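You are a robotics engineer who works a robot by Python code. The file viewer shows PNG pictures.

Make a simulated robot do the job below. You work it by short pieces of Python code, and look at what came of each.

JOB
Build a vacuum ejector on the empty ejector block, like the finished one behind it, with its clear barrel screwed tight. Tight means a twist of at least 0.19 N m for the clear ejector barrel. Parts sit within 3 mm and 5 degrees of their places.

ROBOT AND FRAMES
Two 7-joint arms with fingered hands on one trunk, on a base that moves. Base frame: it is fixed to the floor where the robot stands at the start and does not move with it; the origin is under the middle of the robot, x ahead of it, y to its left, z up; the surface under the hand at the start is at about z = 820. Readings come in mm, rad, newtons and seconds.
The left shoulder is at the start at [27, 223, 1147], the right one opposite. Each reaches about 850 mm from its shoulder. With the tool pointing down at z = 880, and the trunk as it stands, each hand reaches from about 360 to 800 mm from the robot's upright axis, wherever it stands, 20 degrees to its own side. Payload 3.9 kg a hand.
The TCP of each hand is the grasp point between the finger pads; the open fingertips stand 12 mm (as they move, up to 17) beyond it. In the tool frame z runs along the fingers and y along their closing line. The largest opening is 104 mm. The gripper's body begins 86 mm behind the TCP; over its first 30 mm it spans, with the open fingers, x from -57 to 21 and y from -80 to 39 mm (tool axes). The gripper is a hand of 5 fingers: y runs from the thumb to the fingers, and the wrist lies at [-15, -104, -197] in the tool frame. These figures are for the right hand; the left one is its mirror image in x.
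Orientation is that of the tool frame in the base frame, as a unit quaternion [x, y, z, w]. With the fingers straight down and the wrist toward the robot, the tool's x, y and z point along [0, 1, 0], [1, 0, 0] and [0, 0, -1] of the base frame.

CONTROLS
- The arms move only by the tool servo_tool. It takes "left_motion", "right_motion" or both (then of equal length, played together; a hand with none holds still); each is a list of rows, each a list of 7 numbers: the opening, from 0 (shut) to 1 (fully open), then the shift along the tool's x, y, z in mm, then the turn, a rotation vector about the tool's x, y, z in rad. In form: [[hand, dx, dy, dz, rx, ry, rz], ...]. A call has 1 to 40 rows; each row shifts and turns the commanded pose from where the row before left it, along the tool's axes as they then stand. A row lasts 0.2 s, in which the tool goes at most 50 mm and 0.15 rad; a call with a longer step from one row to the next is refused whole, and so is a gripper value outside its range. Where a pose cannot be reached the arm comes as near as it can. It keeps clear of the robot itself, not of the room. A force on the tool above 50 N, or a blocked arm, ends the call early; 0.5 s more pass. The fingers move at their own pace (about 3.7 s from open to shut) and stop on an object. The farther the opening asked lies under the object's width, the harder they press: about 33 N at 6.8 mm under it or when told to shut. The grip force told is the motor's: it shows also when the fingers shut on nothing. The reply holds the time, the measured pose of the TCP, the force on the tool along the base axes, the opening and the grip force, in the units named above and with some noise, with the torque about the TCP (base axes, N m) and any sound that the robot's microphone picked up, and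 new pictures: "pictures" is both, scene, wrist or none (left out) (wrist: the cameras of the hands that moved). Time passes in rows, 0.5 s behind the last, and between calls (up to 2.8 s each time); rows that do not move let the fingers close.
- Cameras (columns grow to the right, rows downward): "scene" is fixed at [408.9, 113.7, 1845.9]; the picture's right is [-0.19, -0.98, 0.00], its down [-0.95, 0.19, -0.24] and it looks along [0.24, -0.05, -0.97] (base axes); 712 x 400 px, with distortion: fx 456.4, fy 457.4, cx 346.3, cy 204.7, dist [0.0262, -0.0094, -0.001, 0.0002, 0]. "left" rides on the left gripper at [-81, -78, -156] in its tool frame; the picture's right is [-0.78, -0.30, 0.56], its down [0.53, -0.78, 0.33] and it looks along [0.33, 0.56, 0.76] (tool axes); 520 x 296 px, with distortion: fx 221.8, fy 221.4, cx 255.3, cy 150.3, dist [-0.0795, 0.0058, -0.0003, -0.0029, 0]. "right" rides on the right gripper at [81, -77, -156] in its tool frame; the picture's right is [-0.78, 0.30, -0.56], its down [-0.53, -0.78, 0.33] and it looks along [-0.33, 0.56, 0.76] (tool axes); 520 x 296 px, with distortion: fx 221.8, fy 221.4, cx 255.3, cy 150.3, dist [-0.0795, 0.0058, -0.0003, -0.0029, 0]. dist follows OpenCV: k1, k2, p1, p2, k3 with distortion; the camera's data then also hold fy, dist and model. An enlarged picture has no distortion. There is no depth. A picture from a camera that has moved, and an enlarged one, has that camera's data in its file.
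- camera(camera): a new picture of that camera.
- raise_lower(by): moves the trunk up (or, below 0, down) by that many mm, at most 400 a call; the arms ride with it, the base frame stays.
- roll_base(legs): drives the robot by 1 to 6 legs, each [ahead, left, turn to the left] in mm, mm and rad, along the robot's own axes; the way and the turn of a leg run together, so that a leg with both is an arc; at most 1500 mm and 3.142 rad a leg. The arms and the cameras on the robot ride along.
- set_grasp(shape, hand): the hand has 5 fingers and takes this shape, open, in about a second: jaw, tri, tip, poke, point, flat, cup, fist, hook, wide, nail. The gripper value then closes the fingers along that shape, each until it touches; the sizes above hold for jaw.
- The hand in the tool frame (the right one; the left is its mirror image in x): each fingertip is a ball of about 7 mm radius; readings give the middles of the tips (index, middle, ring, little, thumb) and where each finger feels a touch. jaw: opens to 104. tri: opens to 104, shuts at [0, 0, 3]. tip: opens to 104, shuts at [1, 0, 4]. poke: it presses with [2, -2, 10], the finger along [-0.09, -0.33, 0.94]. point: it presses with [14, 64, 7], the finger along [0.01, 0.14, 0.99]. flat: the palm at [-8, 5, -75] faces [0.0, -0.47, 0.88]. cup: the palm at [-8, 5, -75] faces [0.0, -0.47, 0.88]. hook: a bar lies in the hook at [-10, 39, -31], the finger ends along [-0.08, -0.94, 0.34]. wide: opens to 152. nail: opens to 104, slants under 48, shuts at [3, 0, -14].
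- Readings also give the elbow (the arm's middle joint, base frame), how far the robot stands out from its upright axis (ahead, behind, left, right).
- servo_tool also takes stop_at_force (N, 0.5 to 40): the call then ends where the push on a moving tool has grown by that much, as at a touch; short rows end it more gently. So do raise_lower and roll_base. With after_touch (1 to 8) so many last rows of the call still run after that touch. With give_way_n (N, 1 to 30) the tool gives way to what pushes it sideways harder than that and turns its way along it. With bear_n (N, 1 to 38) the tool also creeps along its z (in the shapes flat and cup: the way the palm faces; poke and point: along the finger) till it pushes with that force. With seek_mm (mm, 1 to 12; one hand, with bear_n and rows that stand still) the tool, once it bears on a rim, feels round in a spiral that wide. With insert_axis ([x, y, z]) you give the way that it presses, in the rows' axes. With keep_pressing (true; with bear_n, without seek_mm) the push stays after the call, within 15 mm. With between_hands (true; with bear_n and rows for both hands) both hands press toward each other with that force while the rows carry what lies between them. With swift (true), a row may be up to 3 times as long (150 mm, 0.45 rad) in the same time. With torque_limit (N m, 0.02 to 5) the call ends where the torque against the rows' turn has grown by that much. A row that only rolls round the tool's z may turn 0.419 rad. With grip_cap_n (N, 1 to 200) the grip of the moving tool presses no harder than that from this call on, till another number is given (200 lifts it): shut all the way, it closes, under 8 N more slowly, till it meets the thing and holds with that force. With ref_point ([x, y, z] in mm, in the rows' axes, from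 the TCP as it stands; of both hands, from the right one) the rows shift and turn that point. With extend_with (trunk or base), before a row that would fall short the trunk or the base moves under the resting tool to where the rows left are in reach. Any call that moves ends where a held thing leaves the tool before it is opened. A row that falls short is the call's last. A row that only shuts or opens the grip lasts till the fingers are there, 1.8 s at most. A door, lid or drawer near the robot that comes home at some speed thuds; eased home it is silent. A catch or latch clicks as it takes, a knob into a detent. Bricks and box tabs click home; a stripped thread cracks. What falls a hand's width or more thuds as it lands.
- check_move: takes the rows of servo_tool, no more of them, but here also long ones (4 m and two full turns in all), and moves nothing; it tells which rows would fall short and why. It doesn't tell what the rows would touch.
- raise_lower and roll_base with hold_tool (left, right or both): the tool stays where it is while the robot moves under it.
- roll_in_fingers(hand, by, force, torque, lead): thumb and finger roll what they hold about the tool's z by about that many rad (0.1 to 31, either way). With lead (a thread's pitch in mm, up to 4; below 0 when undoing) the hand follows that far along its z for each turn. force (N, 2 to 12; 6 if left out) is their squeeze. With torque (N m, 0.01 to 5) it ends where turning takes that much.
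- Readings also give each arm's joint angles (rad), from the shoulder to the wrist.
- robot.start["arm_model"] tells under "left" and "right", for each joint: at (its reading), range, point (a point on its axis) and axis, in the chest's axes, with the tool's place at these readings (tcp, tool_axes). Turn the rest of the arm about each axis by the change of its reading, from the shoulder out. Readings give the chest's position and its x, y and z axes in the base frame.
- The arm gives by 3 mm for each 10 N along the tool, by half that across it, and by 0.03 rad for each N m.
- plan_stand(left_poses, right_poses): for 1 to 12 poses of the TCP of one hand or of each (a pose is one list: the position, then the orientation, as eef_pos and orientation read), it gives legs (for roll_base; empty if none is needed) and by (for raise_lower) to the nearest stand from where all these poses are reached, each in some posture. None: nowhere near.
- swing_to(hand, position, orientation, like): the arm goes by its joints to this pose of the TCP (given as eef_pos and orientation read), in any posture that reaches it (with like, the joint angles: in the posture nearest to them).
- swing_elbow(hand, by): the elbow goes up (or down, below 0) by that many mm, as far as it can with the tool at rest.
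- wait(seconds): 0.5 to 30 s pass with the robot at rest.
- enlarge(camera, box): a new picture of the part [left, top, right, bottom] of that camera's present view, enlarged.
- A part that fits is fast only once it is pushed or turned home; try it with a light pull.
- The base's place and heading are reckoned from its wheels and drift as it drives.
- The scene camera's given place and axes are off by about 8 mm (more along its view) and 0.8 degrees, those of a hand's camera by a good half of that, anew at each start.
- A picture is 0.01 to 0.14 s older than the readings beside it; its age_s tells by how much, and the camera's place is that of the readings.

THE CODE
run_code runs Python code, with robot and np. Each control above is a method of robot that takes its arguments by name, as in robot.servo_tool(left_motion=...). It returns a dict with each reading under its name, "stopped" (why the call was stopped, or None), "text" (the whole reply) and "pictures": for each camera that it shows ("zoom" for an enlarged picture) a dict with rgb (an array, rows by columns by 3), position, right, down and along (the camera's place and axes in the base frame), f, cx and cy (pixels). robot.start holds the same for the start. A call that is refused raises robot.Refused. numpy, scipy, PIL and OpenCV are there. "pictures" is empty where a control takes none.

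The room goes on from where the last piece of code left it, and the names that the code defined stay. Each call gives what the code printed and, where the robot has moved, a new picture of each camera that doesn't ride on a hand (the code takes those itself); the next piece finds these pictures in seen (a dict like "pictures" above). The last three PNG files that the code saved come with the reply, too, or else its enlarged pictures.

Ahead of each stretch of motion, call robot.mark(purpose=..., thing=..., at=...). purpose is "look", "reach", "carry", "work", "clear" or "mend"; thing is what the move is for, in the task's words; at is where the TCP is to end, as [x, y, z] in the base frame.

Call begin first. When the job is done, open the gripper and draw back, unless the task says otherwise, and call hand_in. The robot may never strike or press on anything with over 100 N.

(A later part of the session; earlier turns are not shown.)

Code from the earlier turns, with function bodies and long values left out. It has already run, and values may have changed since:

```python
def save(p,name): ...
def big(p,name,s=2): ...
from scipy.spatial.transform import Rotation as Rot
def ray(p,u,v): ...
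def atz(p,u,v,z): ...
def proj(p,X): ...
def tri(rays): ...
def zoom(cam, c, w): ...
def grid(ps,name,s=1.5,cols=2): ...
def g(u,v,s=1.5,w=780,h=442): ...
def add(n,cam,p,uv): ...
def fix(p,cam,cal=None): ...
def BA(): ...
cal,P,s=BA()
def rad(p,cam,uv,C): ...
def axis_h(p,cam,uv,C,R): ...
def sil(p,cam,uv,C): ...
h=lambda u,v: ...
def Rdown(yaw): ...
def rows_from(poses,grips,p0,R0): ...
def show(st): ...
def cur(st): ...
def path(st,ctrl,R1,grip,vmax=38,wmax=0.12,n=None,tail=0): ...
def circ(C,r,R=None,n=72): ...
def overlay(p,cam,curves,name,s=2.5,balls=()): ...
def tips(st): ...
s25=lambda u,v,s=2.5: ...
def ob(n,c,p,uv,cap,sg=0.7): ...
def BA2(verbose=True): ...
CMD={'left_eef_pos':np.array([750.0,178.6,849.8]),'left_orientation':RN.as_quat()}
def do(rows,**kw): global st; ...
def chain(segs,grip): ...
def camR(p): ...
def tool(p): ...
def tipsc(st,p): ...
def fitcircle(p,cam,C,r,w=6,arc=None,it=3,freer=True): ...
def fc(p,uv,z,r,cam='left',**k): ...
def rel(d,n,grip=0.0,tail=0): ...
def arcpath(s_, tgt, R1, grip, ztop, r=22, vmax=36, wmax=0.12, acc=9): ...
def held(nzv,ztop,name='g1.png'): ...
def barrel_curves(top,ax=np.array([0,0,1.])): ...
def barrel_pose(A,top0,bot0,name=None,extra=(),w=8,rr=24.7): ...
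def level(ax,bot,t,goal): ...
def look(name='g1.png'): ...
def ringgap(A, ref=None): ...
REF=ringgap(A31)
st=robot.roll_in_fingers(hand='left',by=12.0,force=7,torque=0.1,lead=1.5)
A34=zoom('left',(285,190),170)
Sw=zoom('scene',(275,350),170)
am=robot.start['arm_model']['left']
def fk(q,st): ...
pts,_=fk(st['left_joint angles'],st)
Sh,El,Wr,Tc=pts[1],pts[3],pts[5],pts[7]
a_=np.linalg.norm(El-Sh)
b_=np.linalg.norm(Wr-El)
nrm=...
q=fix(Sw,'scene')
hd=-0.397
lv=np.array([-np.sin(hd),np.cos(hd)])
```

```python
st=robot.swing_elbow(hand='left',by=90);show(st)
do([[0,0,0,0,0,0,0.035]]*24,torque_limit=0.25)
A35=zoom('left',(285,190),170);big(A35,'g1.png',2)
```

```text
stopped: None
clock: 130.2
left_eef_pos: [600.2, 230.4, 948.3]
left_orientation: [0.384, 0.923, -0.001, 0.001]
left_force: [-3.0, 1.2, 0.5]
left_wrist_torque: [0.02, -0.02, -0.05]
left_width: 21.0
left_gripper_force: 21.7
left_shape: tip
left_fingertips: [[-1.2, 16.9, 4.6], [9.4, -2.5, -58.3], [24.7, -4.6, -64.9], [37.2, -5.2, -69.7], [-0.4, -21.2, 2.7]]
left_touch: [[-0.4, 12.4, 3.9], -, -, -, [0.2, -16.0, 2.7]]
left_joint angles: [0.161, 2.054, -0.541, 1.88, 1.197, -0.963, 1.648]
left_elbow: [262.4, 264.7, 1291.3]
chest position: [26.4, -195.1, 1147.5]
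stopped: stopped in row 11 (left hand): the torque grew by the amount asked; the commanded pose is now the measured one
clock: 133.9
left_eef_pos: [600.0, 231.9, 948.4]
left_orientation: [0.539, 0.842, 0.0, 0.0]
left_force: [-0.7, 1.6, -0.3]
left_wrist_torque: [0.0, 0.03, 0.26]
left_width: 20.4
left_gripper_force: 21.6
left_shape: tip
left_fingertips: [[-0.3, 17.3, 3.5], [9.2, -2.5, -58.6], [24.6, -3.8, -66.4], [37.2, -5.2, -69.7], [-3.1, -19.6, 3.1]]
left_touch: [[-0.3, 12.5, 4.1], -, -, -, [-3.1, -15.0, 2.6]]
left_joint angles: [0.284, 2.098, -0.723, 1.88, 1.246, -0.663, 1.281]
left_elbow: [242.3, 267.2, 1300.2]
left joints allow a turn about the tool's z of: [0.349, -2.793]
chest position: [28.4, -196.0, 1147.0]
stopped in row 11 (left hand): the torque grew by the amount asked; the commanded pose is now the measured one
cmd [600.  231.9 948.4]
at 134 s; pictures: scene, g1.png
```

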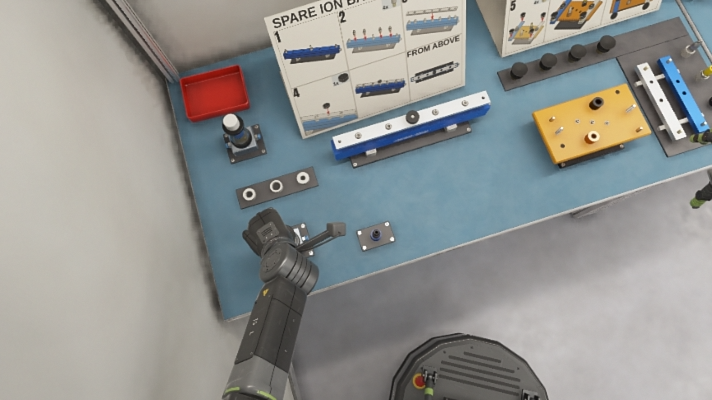

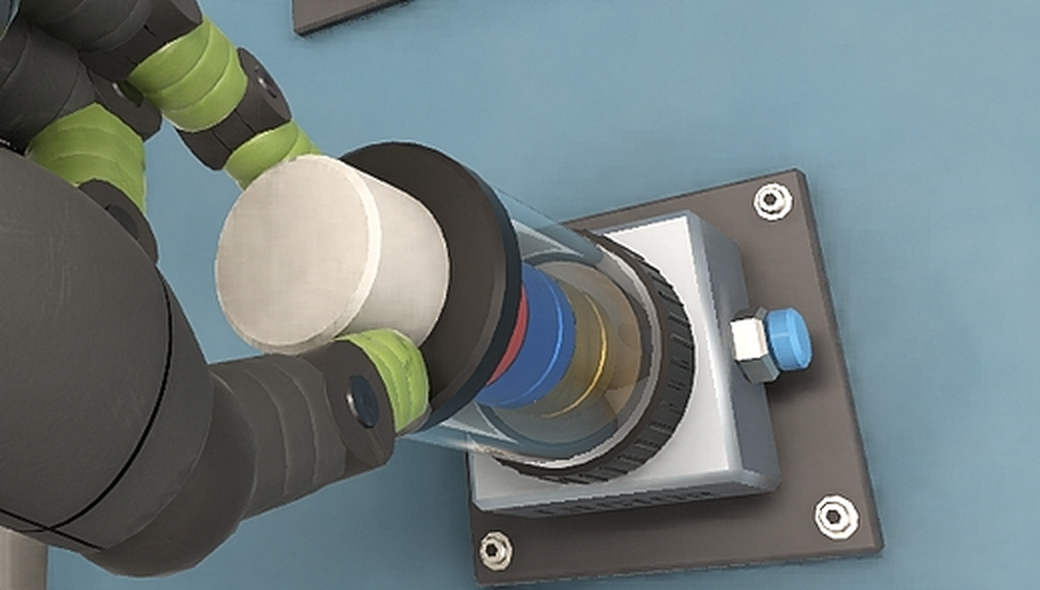

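```python
for i in range(3):
    st=robot.wait(seconds=0.5);print(st['left_wrist_torque'],st['left_force'],st['left_gripper_force'],[k for k in st if 'sound' in k.lower() or 'heard' in k.lower()])
HT=954.3;_=ringgap(A35,REF)
```

```text
[0.02, 0.01, 0.27] [-0.6, 0.2, 0.6] 22.6 []
[0.0, 0.02, 0.27] [0.6, -0.2, -0.1] 21.8 []
[0.05, 0.0, 0.29] [1.7, -0.6, 0.5] 22.1 []
top [603.61 227.91 954.3 ] 0.08 bottom [603.99 228.1  853.4 ] 0.08 tilt deg [-0.21 -0.11]
shift [ 0.54 -1.41] heights [954.25 853.97]
at 135 s; pictures: scene
```

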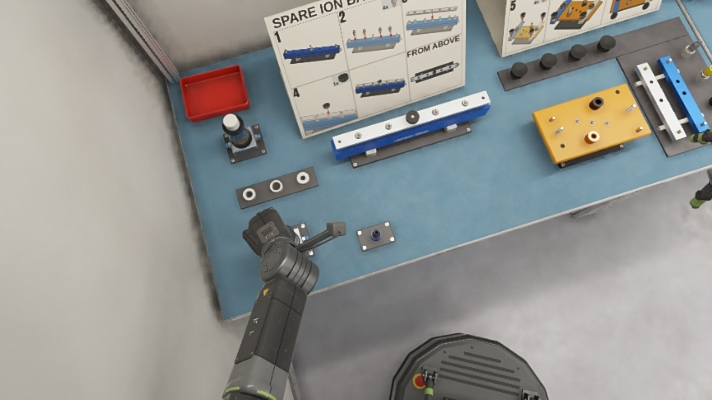

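```python
tgt=np.array([575,70,1040.])
robot.mark(purpose='clear',thing='clear ejector barrel',at=list(tgt))
do([[0.5,0,0,0,0,0,0]],grip_cap_n=200)
assert st['left_width']>42
p0=CMD['left_eef_pos']
rows=path(CMD,[p0+[0,0,60],p0+[0,0,100],tgt],cur(CMD)[1],0.7,vmax=32)
c=robot.check_move(left_motion=rows);print(c['text']);assert 'every row is in reach' in c['text']
do(rows)
F1=zoom('scene',(265,190),300);F2=zoom('scene',(287,240),100)
big(F1,'g1.png',2)
dv=P['k']-np.r_[P['stop'][:2],P['k'][2]]
overlay(F2,'scene',[],'g2.png',2)
Lz=robot.camera(camera='left')['pictures']['left'];big(Lz,'g3.png',2)
```

```text
stopped: None
clock: 137.2
left_eef_pos: [599.8, 231.9, 948.2]
left_orientation: [0.543, 0.84, 0.0, 0.0]
left_force: [0.1, 0.5, -0.6]
left_mean force: [0.24, -0.23, 0.53]
left_wrist_torque: [-0.01, 0.02, 0.0]
left_width: 52.7
left_gripper_force: 0.1
left_shape: tip
left_fingertips: [[-0.1, 33.3, 4.7], [8.7, -3.3, -47.2], [24.8, -6.1, -56.7], [36.8, -8.3, -62.1], [-0.7, -35.0, 2.9]]
left_joint angles: [0.284, 2.098, -0.726, 1.878, 1.251, -0.656, 1.271]
left_elbow: [243.8, 267.2, 1300.2]
left joints allow a turn about the tool's z of: [0.349, -2.793]
chest position: [28.4, -196.0, 1147.0]
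cmd [600.  231.9 948.4]
every row is in reach
left fingertips at the last pose, as now bent (base frame): [[604.0, 83.0, 1036.0], [566.0, 76.0, 1087.0], [557.0, 89.0, 1097.0], [551.0, 100.0, 1102.0], [542.0, 55.0, 1037.0]]
stopped: None
clock: 140.0
left_eef_pos: [573.0, 68.1, 1039.9]
left_orientation: [0.543, 0.84, 0.0, 0.0]
left_force: [-0.8, 0.7, -0.4]
left_wrist_torque: [-0.01, 0.0, 0.0]
left_width: 72.2
left_gripper_force: 0.0
left_shape: tip
left_fingertips: [[-0.2, 43.0, 4.3], [8.7, -3.3, -47.2], [24.8, -6.9, -56.2], [36.3, -9.2, -60.9], [-0.1, -44.2, 3.5]]
left_joint angles: [0.087, 2.278, -0.152, 2.142, 1.426, -1.0, 1.557]
left_elbow: [261.9, 218.7, 1354.4]
left joints allow a turn about the tool's z of: [2.443, -2.269]
chest position: [28.4, -197.1, 1147.3]
cmd [ 575.   70. 1040.]
at 140 s; pictures: scene, g1.png, g2.png, g3.png
```

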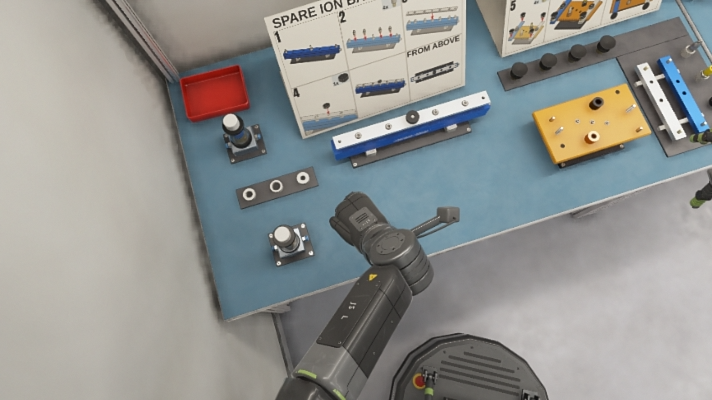

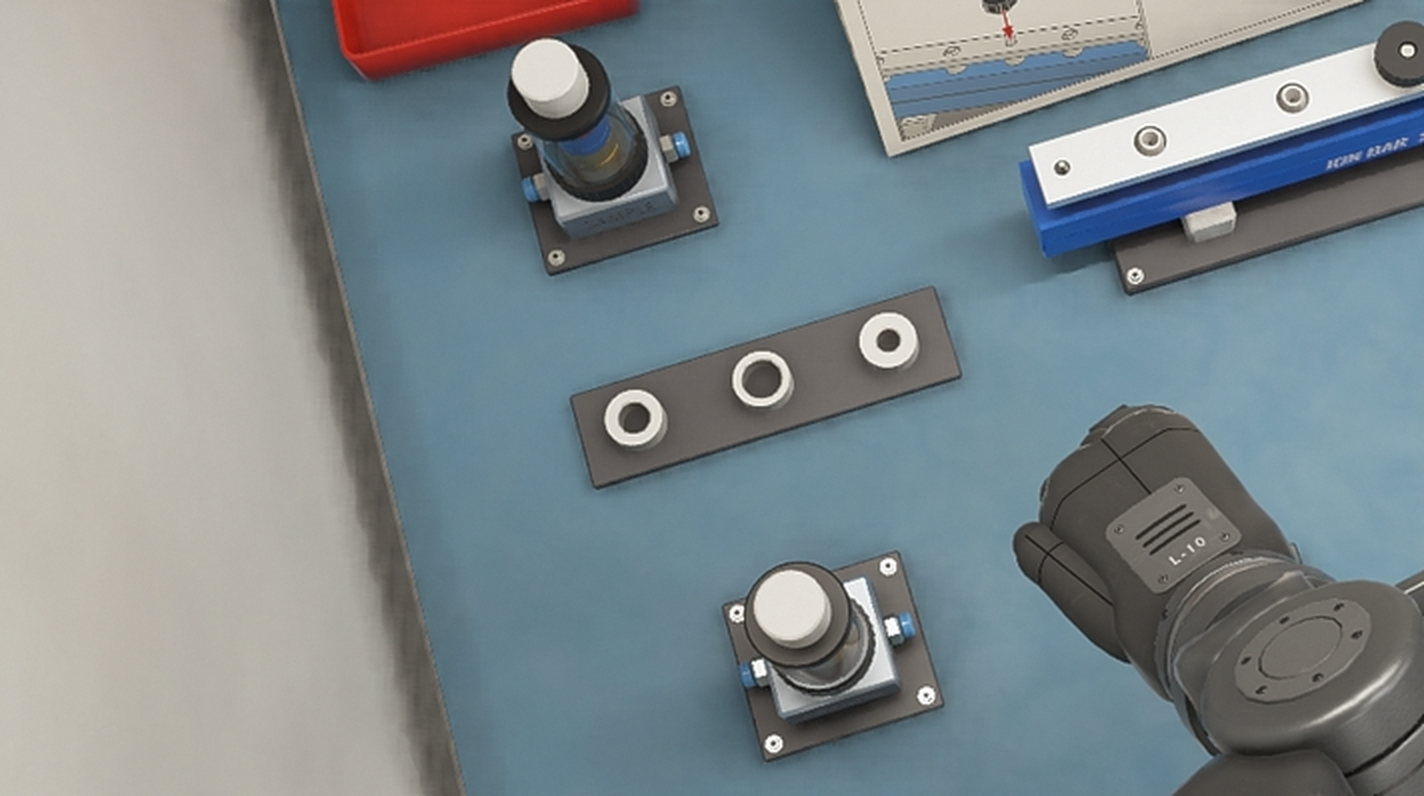

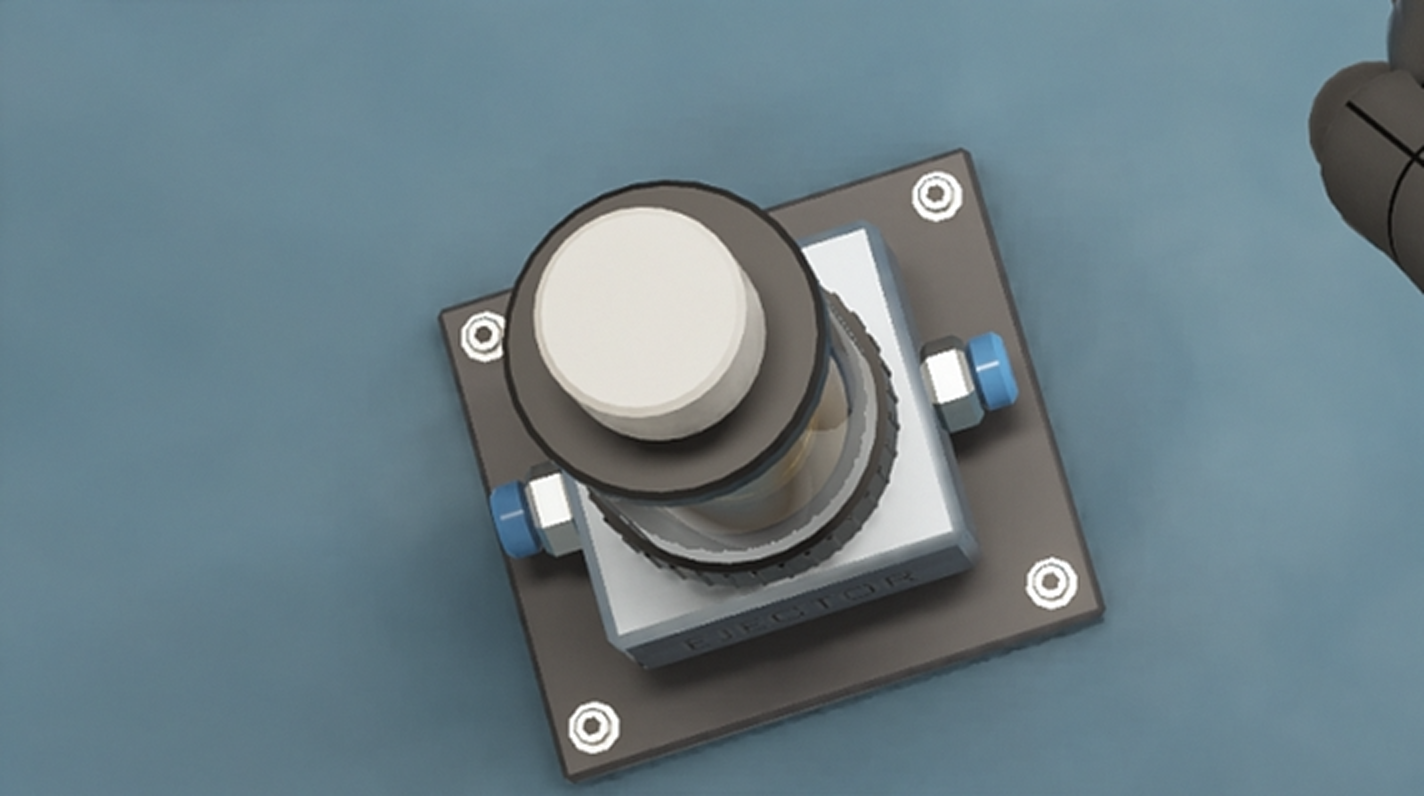

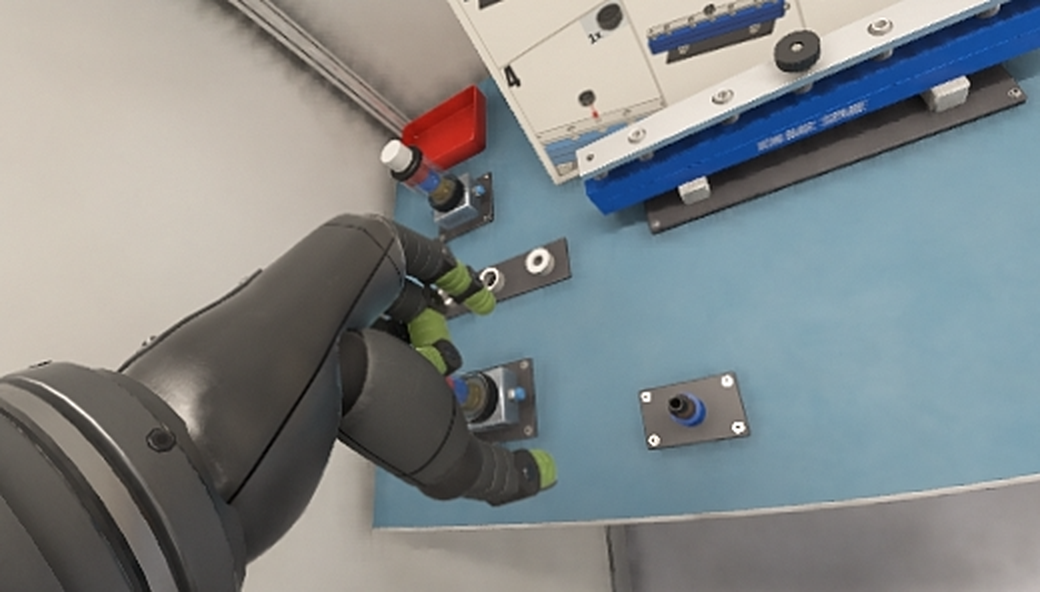

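```python
G1=zoom('left',(243,199),70);G2=zoom('left',(222,92),90)
grid([G1,G2],'g1.png',1.5)
```

```text
at 140 s; pictures: g1.png
```

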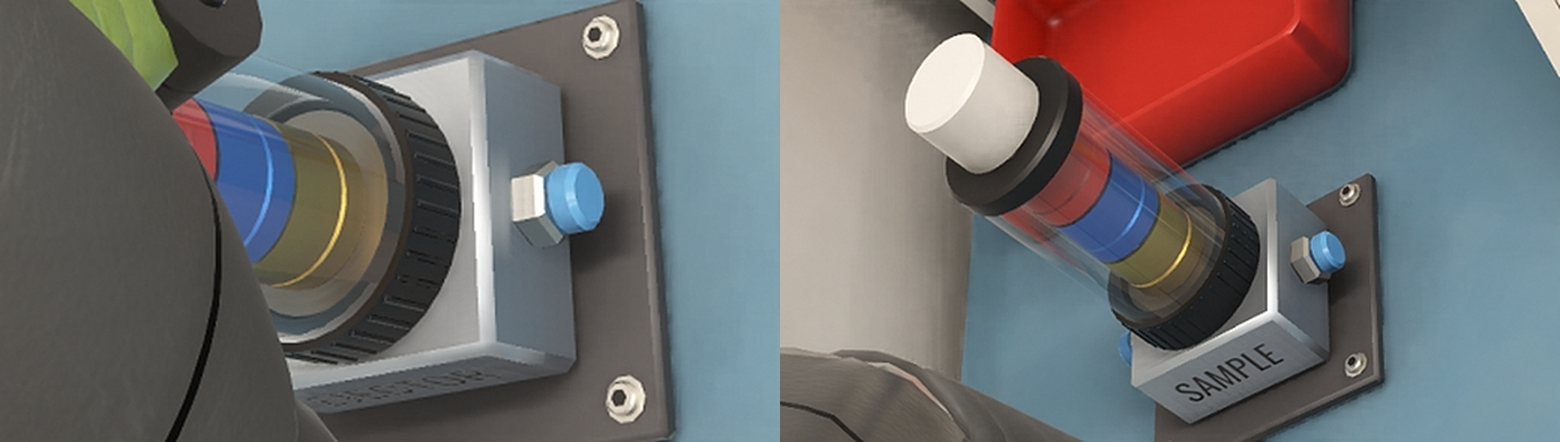

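Request:
hand_in()

```text
Handed in.
```

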